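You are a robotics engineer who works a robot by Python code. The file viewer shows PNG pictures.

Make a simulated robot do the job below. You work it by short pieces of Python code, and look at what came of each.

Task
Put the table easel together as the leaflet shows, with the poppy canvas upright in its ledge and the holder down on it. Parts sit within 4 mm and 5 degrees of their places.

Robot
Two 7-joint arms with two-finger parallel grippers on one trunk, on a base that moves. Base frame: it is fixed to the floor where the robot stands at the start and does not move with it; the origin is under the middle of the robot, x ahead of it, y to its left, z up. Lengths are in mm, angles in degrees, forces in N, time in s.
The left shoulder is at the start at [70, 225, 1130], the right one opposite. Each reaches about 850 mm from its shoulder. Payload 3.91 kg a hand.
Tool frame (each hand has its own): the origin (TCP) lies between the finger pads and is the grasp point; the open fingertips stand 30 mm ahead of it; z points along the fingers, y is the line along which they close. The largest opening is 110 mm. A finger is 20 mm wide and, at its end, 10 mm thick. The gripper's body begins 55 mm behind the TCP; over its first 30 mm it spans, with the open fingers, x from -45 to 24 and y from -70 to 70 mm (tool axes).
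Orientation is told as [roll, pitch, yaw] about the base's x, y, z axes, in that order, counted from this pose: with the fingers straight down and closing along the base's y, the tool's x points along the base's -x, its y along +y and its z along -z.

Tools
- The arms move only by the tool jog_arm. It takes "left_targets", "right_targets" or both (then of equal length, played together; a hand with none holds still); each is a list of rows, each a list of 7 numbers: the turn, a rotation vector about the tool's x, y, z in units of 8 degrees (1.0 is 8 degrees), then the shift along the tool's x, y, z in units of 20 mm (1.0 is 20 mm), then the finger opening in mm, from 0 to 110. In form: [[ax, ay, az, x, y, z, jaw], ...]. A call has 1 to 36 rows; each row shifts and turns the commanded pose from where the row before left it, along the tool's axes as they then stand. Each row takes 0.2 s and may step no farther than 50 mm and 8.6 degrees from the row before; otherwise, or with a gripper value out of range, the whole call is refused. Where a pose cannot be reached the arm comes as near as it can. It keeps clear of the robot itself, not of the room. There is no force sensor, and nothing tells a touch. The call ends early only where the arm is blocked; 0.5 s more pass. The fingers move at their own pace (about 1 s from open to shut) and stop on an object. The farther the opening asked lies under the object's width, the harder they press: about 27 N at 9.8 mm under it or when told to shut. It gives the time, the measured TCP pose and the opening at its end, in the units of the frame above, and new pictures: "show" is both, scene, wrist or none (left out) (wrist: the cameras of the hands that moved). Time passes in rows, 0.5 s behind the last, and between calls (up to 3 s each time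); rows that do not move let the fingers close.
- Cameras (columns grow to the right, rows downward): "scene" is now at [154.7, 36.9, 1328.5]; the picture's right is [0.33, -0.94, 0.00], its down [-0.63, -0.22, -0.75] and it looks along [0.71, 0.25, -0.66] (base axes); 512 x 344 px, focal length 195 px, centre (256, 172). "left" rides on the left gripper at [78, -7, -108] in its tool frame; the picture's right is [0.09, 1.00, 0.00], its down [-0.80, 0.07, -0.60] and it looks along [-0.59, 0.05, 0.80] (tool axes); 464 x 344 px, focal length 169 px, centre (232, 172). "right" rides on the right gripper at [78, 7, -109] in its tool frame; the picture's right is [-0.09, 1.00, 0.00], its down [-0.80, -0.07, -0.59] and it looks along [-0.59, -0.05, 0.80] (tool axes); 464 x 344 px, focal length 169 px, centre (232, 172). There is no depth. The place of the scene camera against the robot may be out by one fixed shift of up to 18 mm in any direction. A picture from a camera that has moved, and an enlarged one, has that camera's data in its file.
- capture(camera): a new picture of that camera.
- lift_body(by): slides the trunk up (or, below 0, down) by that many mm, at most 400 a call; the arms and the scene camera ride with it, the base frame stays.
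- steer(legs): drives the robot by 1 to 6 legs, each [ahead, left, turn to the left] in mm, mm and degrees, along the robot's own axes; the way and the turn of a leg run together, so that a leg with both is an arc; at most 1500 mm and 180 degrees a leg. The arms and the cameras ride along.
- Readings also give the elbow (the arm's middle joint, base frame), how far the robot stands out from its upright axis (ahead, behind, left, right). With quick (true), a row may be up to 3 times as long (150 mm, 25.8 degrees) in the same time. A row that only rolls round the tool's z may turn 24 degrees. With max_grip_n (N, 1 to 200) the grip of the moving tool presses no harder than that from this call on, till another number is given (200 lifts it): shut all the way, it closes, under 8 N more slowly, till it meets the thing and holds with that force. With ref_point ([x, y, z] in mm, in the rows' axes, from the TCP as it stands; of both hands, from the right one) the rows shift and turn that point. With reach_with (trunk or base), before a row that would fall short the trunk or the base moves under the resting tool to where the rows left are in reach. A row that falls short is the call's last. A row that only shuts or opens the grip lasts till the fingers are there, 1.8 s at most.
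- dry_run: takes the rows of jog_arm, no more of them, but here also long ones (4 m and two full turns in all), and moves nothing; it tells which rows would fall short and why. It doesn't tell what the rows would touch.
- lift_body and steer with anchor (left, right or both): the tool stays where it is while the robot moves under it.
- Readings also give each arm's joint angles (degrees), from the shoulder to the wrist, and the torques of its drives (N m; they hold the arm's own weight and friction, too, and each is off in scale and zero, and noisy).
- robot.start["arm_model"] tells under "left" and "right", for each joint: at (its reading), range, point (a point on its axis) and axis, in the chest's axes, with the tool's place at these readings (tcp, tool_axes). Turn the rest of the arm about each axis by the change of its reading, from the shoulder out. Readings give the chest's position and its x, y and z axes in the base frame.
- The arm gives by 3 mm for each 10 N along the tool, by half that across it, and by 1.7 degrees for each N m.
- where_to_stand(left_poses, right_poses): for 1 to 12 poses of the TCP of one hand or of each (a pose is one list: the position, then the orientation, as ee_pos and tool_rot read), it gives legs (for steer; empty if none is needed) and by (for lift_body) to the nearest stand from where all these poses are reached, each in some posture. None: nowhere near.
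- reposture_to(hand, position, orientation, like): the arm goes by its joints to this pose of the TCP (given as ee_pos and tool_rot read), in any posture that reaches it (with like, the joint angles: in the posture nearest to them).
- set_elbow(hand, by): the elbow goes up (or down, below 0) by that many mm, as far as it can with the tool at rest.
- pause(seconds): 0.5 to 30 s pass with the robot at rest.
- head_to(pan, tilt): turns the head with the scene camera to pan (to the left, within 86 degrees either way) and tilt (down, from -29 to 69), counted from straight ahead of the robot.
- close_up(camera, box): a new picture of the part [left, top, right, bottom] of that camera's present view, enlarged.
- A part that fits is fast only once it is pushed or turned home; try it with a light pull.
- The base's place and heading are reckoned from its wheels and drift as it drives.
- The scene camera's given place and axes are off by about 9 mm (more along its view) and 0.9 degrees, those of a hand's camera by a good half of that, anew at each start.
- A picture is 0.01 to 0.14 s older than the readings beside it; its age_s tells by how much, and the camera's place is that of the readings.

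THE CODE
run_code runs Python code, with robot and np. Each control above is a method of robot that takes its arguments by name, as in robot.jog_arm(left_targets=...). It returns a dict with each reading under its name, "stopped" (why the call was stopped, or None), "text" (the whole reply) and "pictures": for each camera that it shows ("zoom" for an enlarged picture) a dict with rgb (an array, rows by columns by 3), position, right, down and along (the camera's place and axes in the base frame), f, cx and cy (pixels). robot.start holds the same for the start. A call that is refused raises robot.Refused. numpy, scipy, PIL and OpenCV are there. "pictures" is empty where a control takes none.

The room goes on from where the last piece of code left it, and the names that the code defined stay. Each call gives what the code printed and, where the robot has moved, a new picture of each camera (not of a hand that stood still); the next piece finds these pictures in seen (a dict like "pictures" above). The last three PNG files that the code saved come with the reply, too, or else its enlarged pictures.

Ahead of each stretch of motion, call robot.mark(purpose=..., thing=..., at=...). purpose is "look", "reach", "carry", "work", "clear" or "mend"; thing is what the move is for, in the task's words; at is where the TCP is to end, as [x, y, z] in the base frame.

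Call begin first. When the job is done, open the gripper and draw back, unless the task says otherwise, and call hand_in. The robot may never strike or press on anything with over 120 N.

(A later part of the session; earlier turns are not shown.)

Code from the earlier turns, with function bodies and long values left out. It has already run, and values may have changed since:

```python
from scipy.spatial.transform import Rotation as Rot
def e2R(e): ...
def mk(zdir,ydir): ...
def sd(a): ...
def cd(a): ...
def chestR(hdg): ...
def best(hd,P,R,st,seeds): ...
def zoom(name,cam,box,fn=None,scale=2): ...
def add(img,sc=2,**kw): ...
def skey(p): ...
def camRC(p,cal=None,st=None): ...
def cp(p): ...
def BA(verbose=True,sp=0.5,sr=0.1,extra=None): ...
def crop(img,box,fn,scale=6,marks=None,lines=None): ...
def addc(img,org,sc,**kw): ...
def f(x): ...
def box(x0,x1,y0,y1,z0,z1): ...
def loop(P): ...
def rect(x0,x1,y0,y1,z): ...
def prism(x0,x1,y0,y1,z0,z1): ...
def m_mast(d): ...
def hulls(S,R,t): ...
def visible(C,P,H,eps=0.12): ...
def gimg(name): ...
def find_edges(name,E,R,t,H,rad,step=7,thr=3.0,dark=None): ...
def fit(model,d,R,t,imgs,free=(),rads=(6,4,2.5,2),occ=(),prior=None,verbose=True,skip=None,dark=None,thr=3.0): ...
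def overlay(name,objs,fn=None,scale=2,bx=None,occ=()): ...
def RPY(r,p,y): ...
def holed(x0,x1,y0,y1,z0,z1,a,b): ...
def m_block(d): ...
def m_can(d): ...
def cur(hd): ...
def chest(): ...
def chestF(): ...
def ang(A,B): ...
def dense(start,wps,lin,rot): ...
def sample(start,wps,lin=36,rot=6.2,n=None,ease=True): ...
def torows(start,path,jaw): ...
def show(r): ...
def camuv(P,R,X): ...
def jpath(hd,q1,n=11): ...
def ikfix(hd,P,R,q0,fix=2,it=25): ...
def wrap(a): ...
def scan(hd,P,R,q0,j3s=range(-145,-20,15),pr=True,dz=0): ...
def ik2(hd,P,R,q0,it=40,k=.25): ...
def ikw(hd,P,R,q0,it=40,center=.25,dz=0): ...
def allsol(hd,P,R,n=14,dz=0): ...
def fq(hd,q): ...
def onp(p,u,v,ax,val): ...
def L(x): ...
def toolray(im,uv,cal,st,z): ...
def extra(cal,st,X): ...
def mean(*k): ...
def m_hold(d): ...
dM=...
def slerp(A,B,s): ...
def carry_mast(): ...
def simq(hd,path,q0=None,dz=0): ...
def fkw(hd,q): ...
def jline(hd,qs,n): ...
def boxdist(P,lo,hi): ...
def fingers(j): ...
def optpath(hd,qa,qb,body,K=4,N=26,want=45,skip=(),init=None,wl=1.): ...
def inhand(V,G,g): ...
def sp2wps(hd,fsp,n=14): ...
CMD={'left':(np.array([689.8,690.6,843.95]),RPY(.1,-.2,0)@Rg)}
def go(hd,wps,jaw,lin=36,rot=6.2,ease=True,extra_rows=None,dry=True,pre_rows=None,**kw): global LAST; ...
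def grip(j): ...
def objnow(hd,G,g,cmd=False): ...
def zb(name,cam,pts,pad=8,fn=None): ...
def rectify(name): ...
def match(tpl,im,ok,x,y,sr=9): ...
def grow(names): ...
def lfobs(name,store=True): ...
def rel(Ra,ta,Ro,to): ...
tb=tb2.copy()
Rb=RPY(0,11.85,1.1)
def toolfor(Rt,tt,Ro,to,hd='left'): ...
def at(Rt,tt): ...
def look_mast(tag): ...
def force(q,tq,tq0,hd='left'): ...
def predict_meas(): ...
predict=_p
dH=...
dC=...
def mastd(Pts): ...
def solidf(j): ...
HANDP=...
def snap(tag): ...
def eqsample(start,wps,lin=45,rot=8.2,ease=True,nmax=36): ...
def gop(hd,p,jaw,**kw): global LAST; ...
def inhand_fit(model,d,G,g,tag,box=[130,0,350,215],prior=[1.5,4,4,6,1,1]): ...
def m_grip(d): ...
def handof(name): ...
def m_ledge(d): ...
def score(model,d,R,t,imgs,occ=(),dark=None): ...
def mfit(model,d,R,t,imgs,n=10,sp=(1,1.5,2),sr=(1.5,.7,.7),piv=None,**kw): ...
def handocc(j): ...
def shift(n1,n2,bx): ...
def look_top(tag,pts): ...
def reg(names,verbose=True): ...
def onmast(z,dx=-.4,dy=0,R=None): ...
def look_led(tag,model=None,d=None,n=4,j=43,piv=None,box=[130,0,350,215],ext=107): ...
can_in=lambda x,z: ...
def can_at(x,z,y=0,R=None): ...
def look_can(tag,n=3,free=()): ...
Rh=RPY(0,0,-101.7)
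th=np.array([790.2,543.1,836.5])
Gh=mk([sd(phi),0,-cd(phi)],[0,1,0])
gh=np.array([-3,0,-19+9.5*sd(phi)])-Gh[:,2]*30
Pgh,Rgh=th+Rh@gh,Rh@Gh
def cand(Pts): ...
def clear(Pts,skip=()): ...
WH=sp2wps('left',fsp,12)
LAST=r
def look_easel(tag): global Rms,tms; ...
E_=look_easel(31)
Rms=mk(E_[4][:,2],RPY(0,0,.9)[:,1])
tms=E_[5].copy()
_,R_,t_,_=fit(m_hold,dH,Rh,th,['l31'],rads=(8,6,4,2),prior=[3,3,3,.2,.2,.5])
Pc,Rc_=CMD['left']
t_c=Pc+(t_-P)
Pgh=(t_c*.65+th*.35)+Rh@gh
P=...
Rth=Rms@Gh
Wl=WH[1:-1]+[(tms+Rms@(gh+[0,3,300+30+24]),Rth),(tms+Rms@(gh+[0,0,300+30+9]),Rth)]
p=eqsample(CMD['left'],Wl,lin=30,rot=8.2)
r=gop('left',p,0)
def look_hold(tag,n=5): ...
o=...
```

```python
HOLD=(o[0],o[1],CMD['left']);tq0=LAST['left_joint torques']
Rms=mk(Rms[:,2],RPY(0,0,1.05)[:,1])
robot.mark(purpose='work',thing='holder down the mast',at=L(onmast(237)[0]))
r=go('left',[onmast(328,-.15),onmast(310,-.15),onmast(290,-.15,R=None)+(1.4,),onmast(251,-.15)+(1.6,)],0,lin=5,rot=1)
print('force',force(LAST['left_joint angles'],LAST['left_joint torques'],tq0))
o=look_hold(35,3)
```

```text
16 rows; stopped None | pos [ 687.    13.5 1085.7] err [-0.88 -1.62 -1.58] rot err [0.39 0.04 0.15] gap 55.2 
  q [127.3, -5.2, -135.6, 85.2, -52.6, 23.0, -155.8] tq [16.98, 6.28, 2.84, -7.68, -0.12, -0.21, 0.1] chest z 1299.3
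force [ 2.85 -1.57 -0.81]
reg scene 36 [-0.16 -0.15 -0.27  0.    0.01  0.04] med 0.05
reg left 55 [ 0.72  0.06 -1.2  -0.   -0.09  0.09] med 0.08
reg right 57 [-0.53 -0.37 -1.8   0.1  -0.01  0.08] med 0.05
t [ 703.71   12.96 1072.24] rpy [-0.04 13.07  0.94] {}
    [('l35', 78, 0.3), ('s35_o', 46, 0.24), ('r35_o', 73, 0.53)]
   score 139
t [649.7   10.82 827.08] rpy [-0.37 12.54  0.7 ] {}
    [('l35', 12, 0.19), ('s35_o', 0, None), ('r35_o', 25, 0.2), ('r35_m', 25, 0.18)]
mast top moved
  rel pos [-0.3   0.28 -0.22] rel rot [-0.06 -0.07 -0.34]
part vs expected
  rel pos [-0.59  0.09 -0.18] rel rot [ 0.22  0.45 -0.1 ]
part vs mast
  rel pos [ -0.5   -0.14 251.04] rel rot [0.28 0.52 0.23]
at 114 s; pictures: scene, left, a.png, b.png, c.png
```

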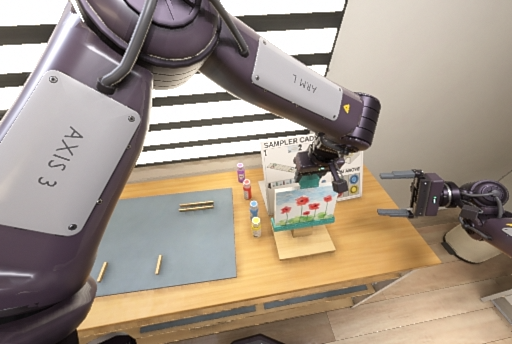

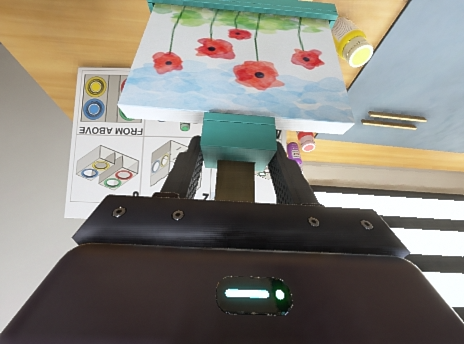

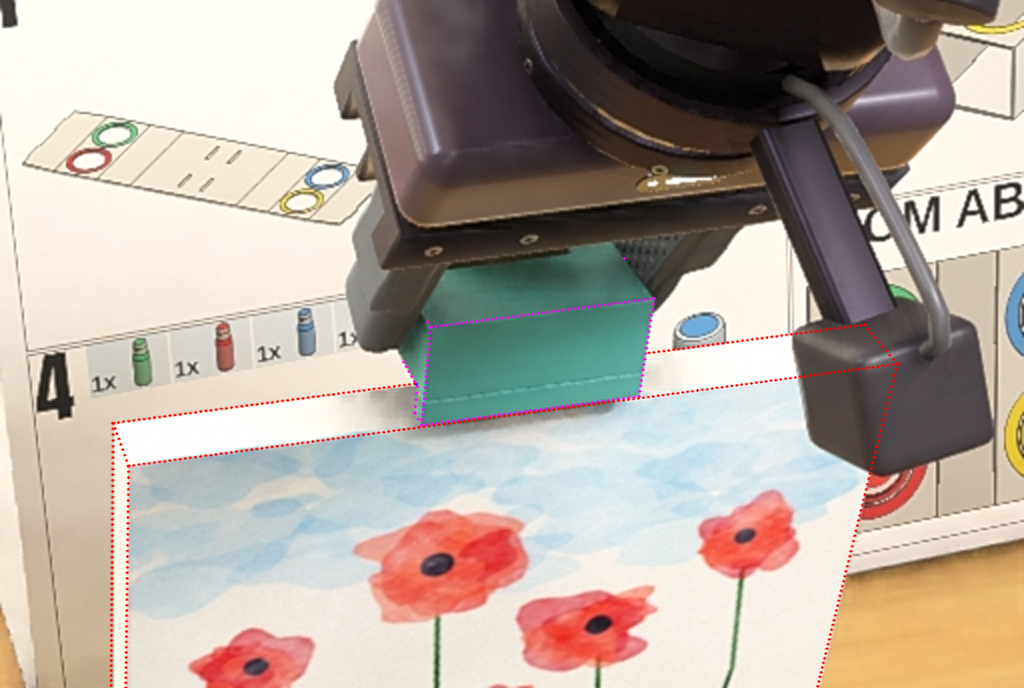

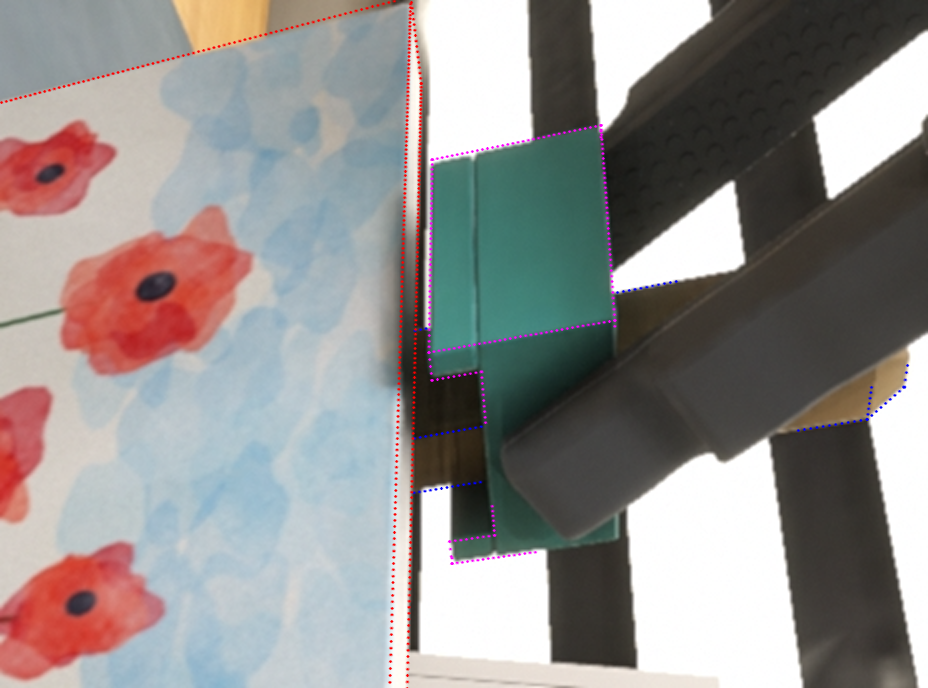

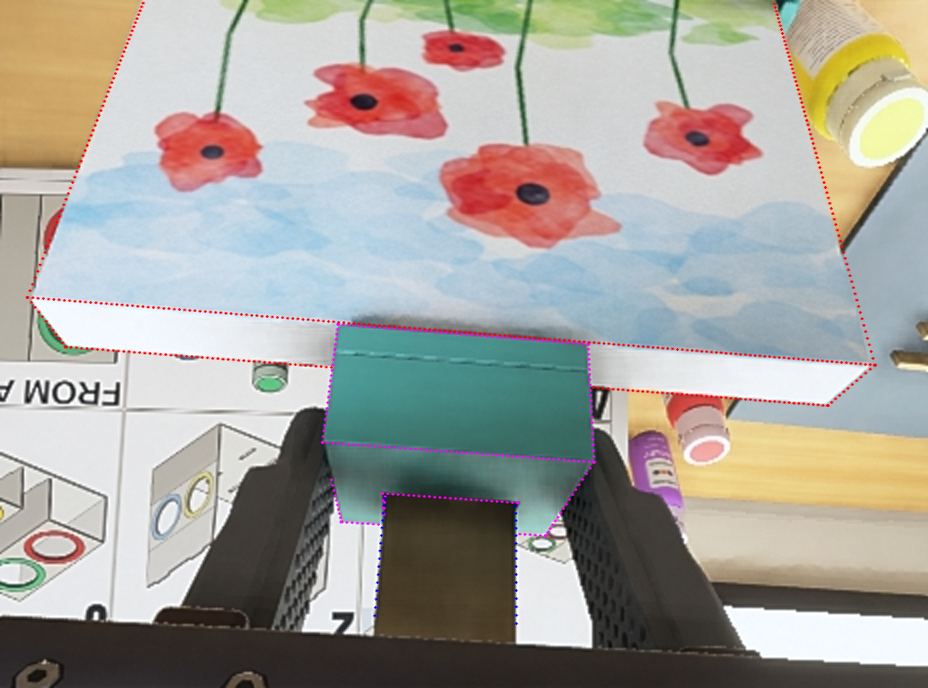

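```python
print('canvas top front edge in the holder frame',o[0].T@(E_[1]+E_[0]@[-17,0,149.3]-o[1]),'lip inner x',-dH['f']+dH['lt'])
tq0=LAST['left_joint torques']
r=go('left',[onmast(236.3,-.15)],0,lin=3.5,rot=1)
print('force',force(LAST['left_joint angles'],LAST['left_joint torques'],tq0))
o=look_hold(36,3)
```

```text
canvas top front edge in the holder frame [-23.01   0.04 -35.3 ] lip inner x -24.16224985461728
7 rows; stopped None | pos [ 685.7   13.7 1073.4] err [ 1.03 -1.3   0.47] rot err [ 0.58 -0.06  0.11] gap 55.2 
  q [125.9, -5.9, -136.0, 85.0, -52.3, 21.8, -155.2] tq [13.8, 4.01, 2.59, -5.84, 0.26, 0.19, 0.13] chest z 1300.7
force [1.49 1.09 6.58]
reg right 57 [-0.67 -0.26 -1.87  0.08 -0.01  0.09] med 0.06
reg left 51 [ 0.05  0.51 -1.5  -0.07 -0.09 -0.07] med 0.05
reg scene 38 [-0.   -0.03 -0.19  0.01  0.01  0.04] med 0.04
t [ 701.07   13.12 1059.55] rpy [ 0.03 12.94  0.67] {}
    [('l36', 75, 0.3), ('s36_o', 47, 0.36), ('r36_o', 79, 0.45)]
   score 141
t [649.63  10.87 827.08] rpy [-0.29 12.49  1.01] {}
    [('l36', 12, 0.32), ('s36_o', 0, None), ('r36_o', 11, 0.84), ('r36_m', 26, 0.54)]
mast top moved
  rel pos [-0.67  0.28 -0.24] rel rot [-0.05 -0.13 -0.04]
part vs expected
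  rel pos [-0.39  0.35  1.57] rel rot [ 0.35  0.32 -0.37]
part vs mast
  rel pos [ -0.01   0.13 238.11] rel rot [ 0.4   0.45 -0.32]
at 116 s; pictures: scene, left, a.png, b.png, c.png
```

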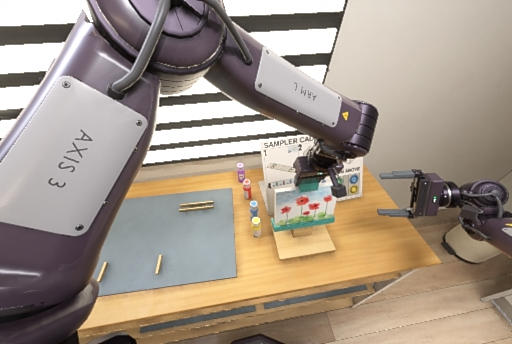

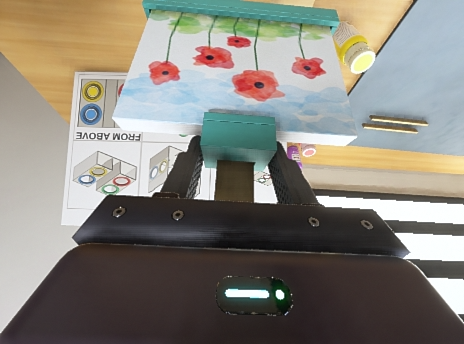

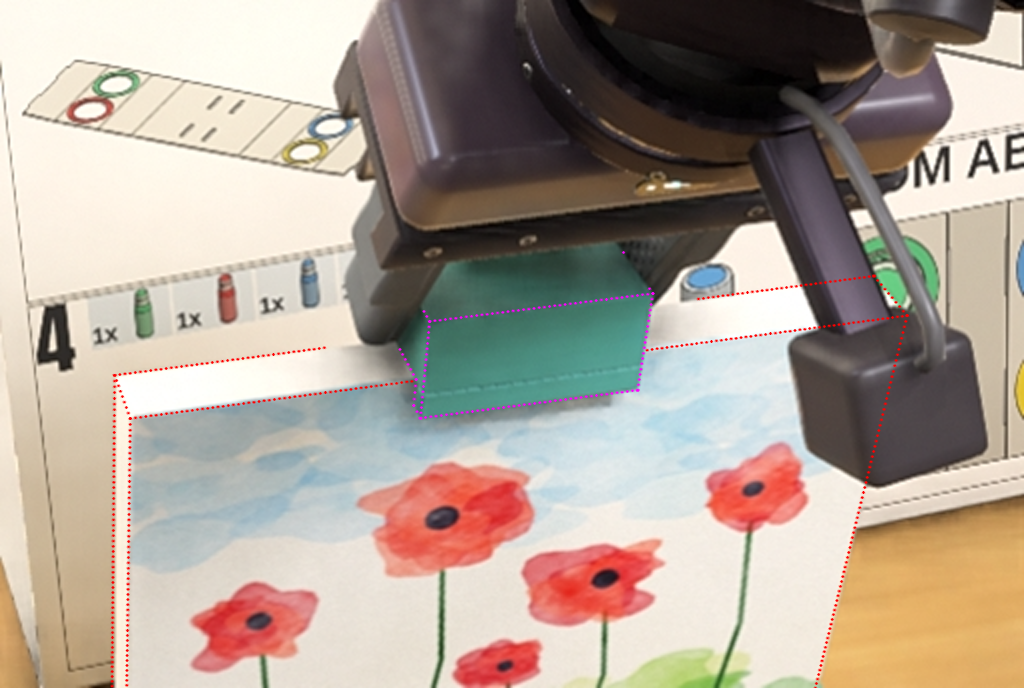

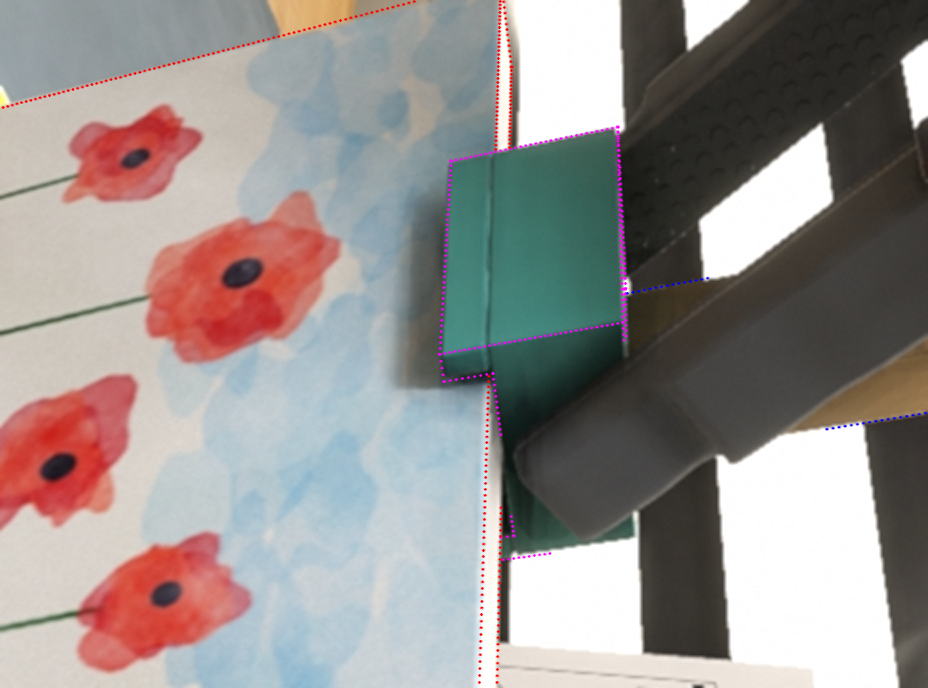

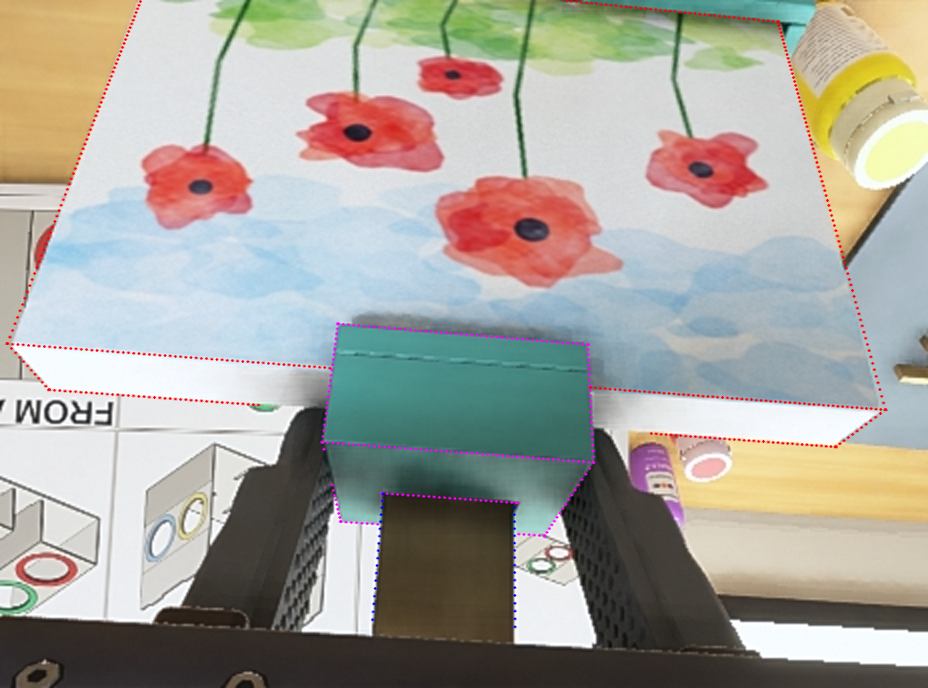

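```python
Rhi,thi=o[0].copy(),o[1].copy()
P0,R0_=CMD['left']
wp=[(P0-R0_[:,2]*45+Rms[:,2]*10,R0_,.55),(P0+[-70,45,85],RPY(0,0,-12)@R0_),(np.array([590,210,1150.]),RPY(0,0,-45)@e2R([0,-20,0]))]
body=np.vstack([HANDP,fingers(84)]);print([round(clear(P+body@R.T).min()) for P,R in sample(CMD['left'],wp,lin=30)])
robot.mark(purpose='clear',thing='holder',at=L(wp[-1][0]))
r=go('left',wp,84,lin=30,pre_rows=grip(84))
if r:
    snap(37);E_=look_easel(37)
    om=hulls(m_mast(dM)[1],*E_[4:]);ocn=hulls(m_can(dC)[1],*E_[:2])
    Rhi,thi=mfit(m_hold,dH,Rhi,thi,['s37_top','r37_top'],n=3,occ=om+ocn,sp=(1,1,1),sr=(.5,.5,.5));print('holder',end='');rel(Rb,tb,Rhi,thi)
    crop('s37_top',(0,0,512,344),'b.png',2);crop('r37_o',(0,0,464,344),'c.png',2);zoom('s37_all','scene',[245,150,375,265],'a.png')
```

```text
[6, 18, 23, 23, 28, 50, 77, 89, 98, 104, 114, 127, 134, 139]
NOT MOVED 15 left hand would fall short: row 13, 14, 15 (row 13: joint 3, 7 at its end (1 is at the shoulder); short by 24.0 mm and 5.0 degrees; another posture of the arm reaches the last pose; with reach_with the robot looks for a place from which the rows are in reach)
at 116 s; pictures: scene
```

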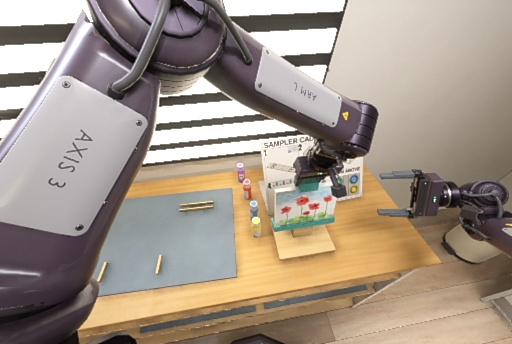

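```python
wp=[(P0-R0_[:,2]*45+Rms[:,2]*10,R0_,.55),(P0+[-55,45,85],RPY(0,0,10)@R0_),(np.array([640,230,1160.]),RPY(0,0,45)@e2R([0,-12,0]))]
print([round(clear(P+body@R.T).min()) for P,R in sample(CMD['left'],wp,lin=30)])
robot.mark(purpose='clear',thing='holder',at=L(wp[-1][0]))
r=go('left',wp,84,lin=30,pre_rows=grip(84))
if r:
    snap(37);E_=look_easel(37)
    om=hulls(m_mast(dM)[1],*E_[4:]);ocn=hulls(m_can(dC)[1],*E_[:2])
    Rhi,thi=mfit(m_hold,dH,Rhi,thi,['s37_top','r37_top'],n=3,occ=om+ocn,sp=(1,1,1),sr=(.5,.5,.5));print('holder',end='');rel(Rb,tb,Rhi,thi)
    crop('r37_top',(0,0,464,344),'b.png',2);crop('r37_o',(0,0,464,344),'c.png',2);zoom('s37_all','scene',[245,150,375,265],'a.png')
```

```text
[6, 17, 23, 23, 26, 41, 49, 46, 55, 76, 88, 95, 108, 116]
15 rows; stopped None | pos [ 640.2  228.  1157.8] err [ 0.2 -2.  -2.2] rot err [0.21 0.07 0.04] gap 84.2 
  q [145.9, 28.4, -133.0, 118.5, -70.1, 30.3, -123.8] tq [12.17, -1.53, 3.77, -6.8, -0.38, 0.03, 0.07] chest z 1299.1
reg right 57 [-0.39 -0.4  -1.59  0.09 -0.02  0.07] med 0.08
reg scene 65 [-0.27 -0.19 -0.21  0.    0.01  0.03] med 0.06
t [658.78  11.86 892.67] rpy [ 0.03 12.35  1.05] {}
    [('s37_o', 133, 0.39), ('r37_o', 157, 0.47), ('s37_top', 119, 0.28), ('r37_top', 86, 0.65)]
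   score 328
t [663.96  11.69 892.6 ] rpy [-0.05 10.77  1.15] {}
    [('s37_o', 166, 0.27), ('r37_o', 148, 0.27)]
t [649.73  10.88 827.24] rpy [-0.13 12.61  1.3 ] {}
    [('s37_top', 69, 0.23), ('r37_top', 85, 0.5)]
canvas  rel pos [-4.89  0.83 16.14] rel rot [ 0.04  0.5  -0.05]
ledge  rel pos [ 0.2   0.56 17.13] rel rot [-0.06 -1.08  0.04]
mast  rel pos [ -0.33   0.02 -49.76] rel rot [-0.17  0.76  0.2 ]
t [ 701.9    12.44 1058.93] rpy [ 0.08 13.07  1.19] {}
    [('s37_top', 90, 0.43), ('r37_top', 115, 0.5)]
   score 130
holder  rel pos [  3.17   0.58 187.71] rel rot [0.06 1.22 0.09]
at 120 s; pictures: scene, left, b.png, c.png, a.png
```

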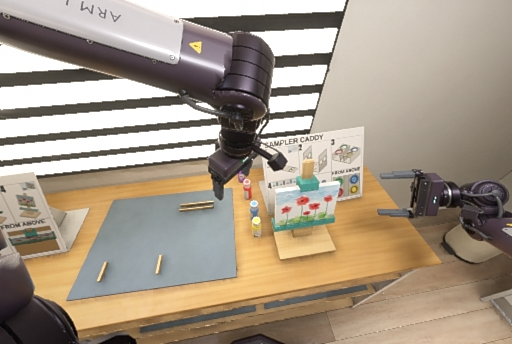

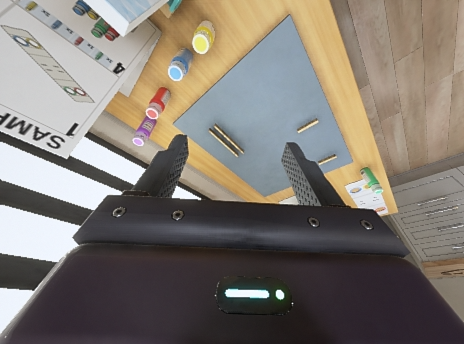

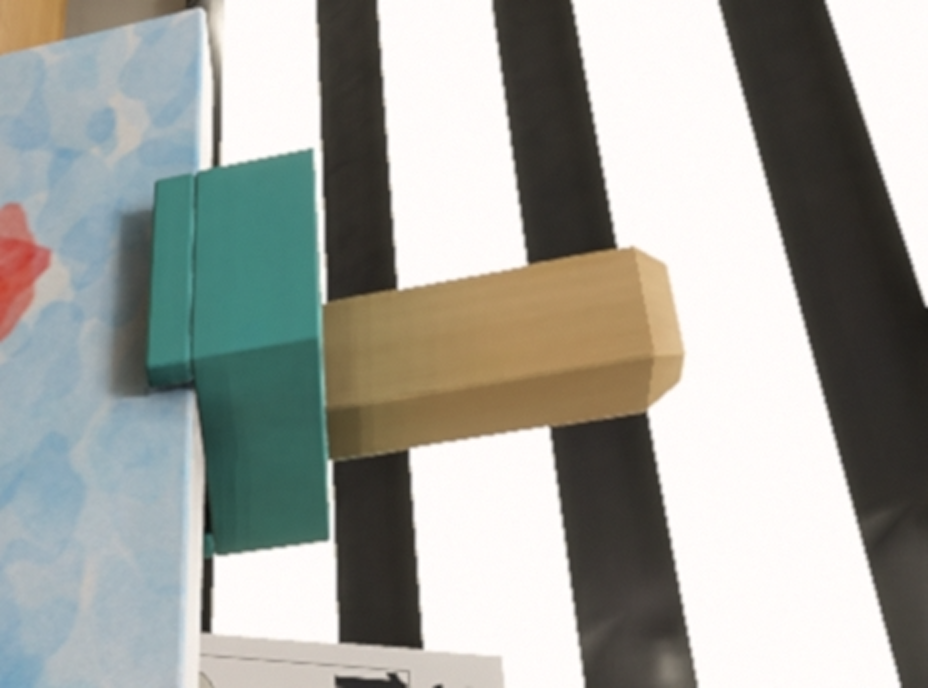

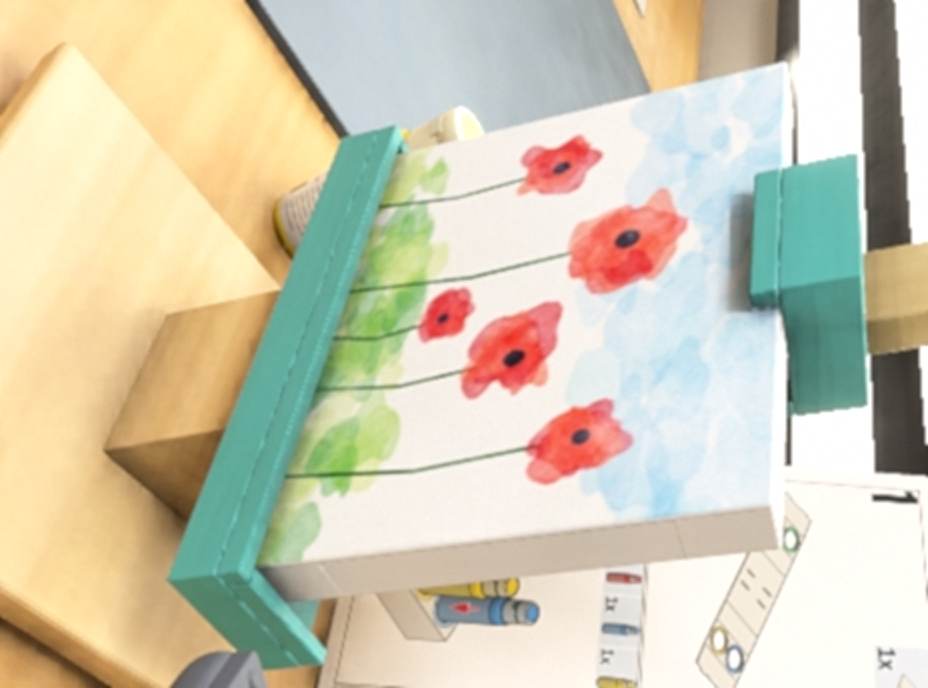

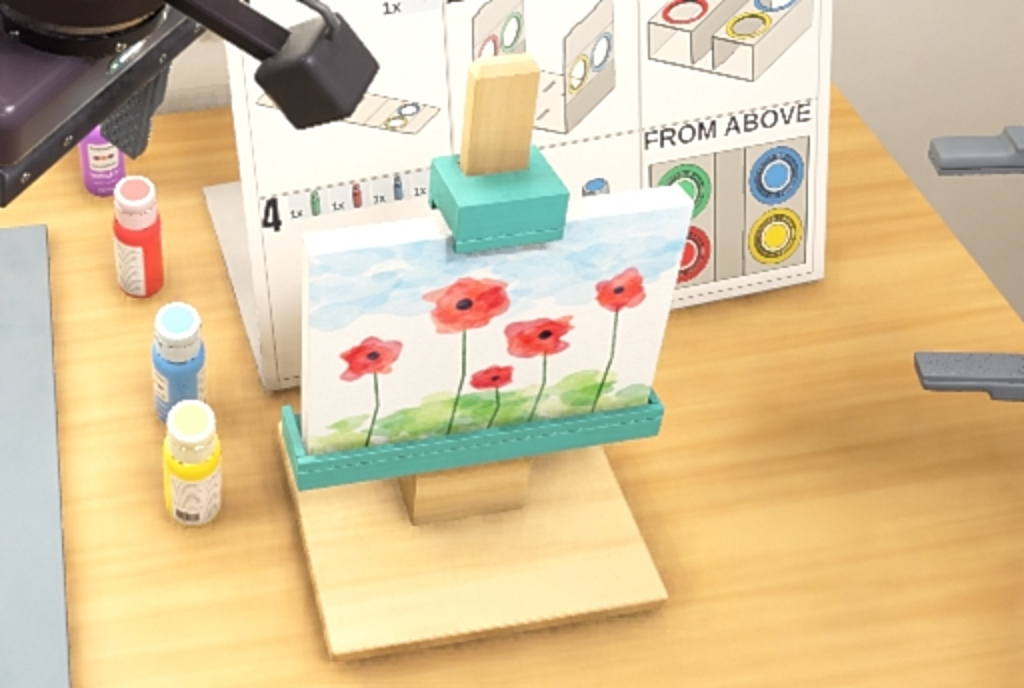

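Request:
hand_in()

```text
Handed in.
```

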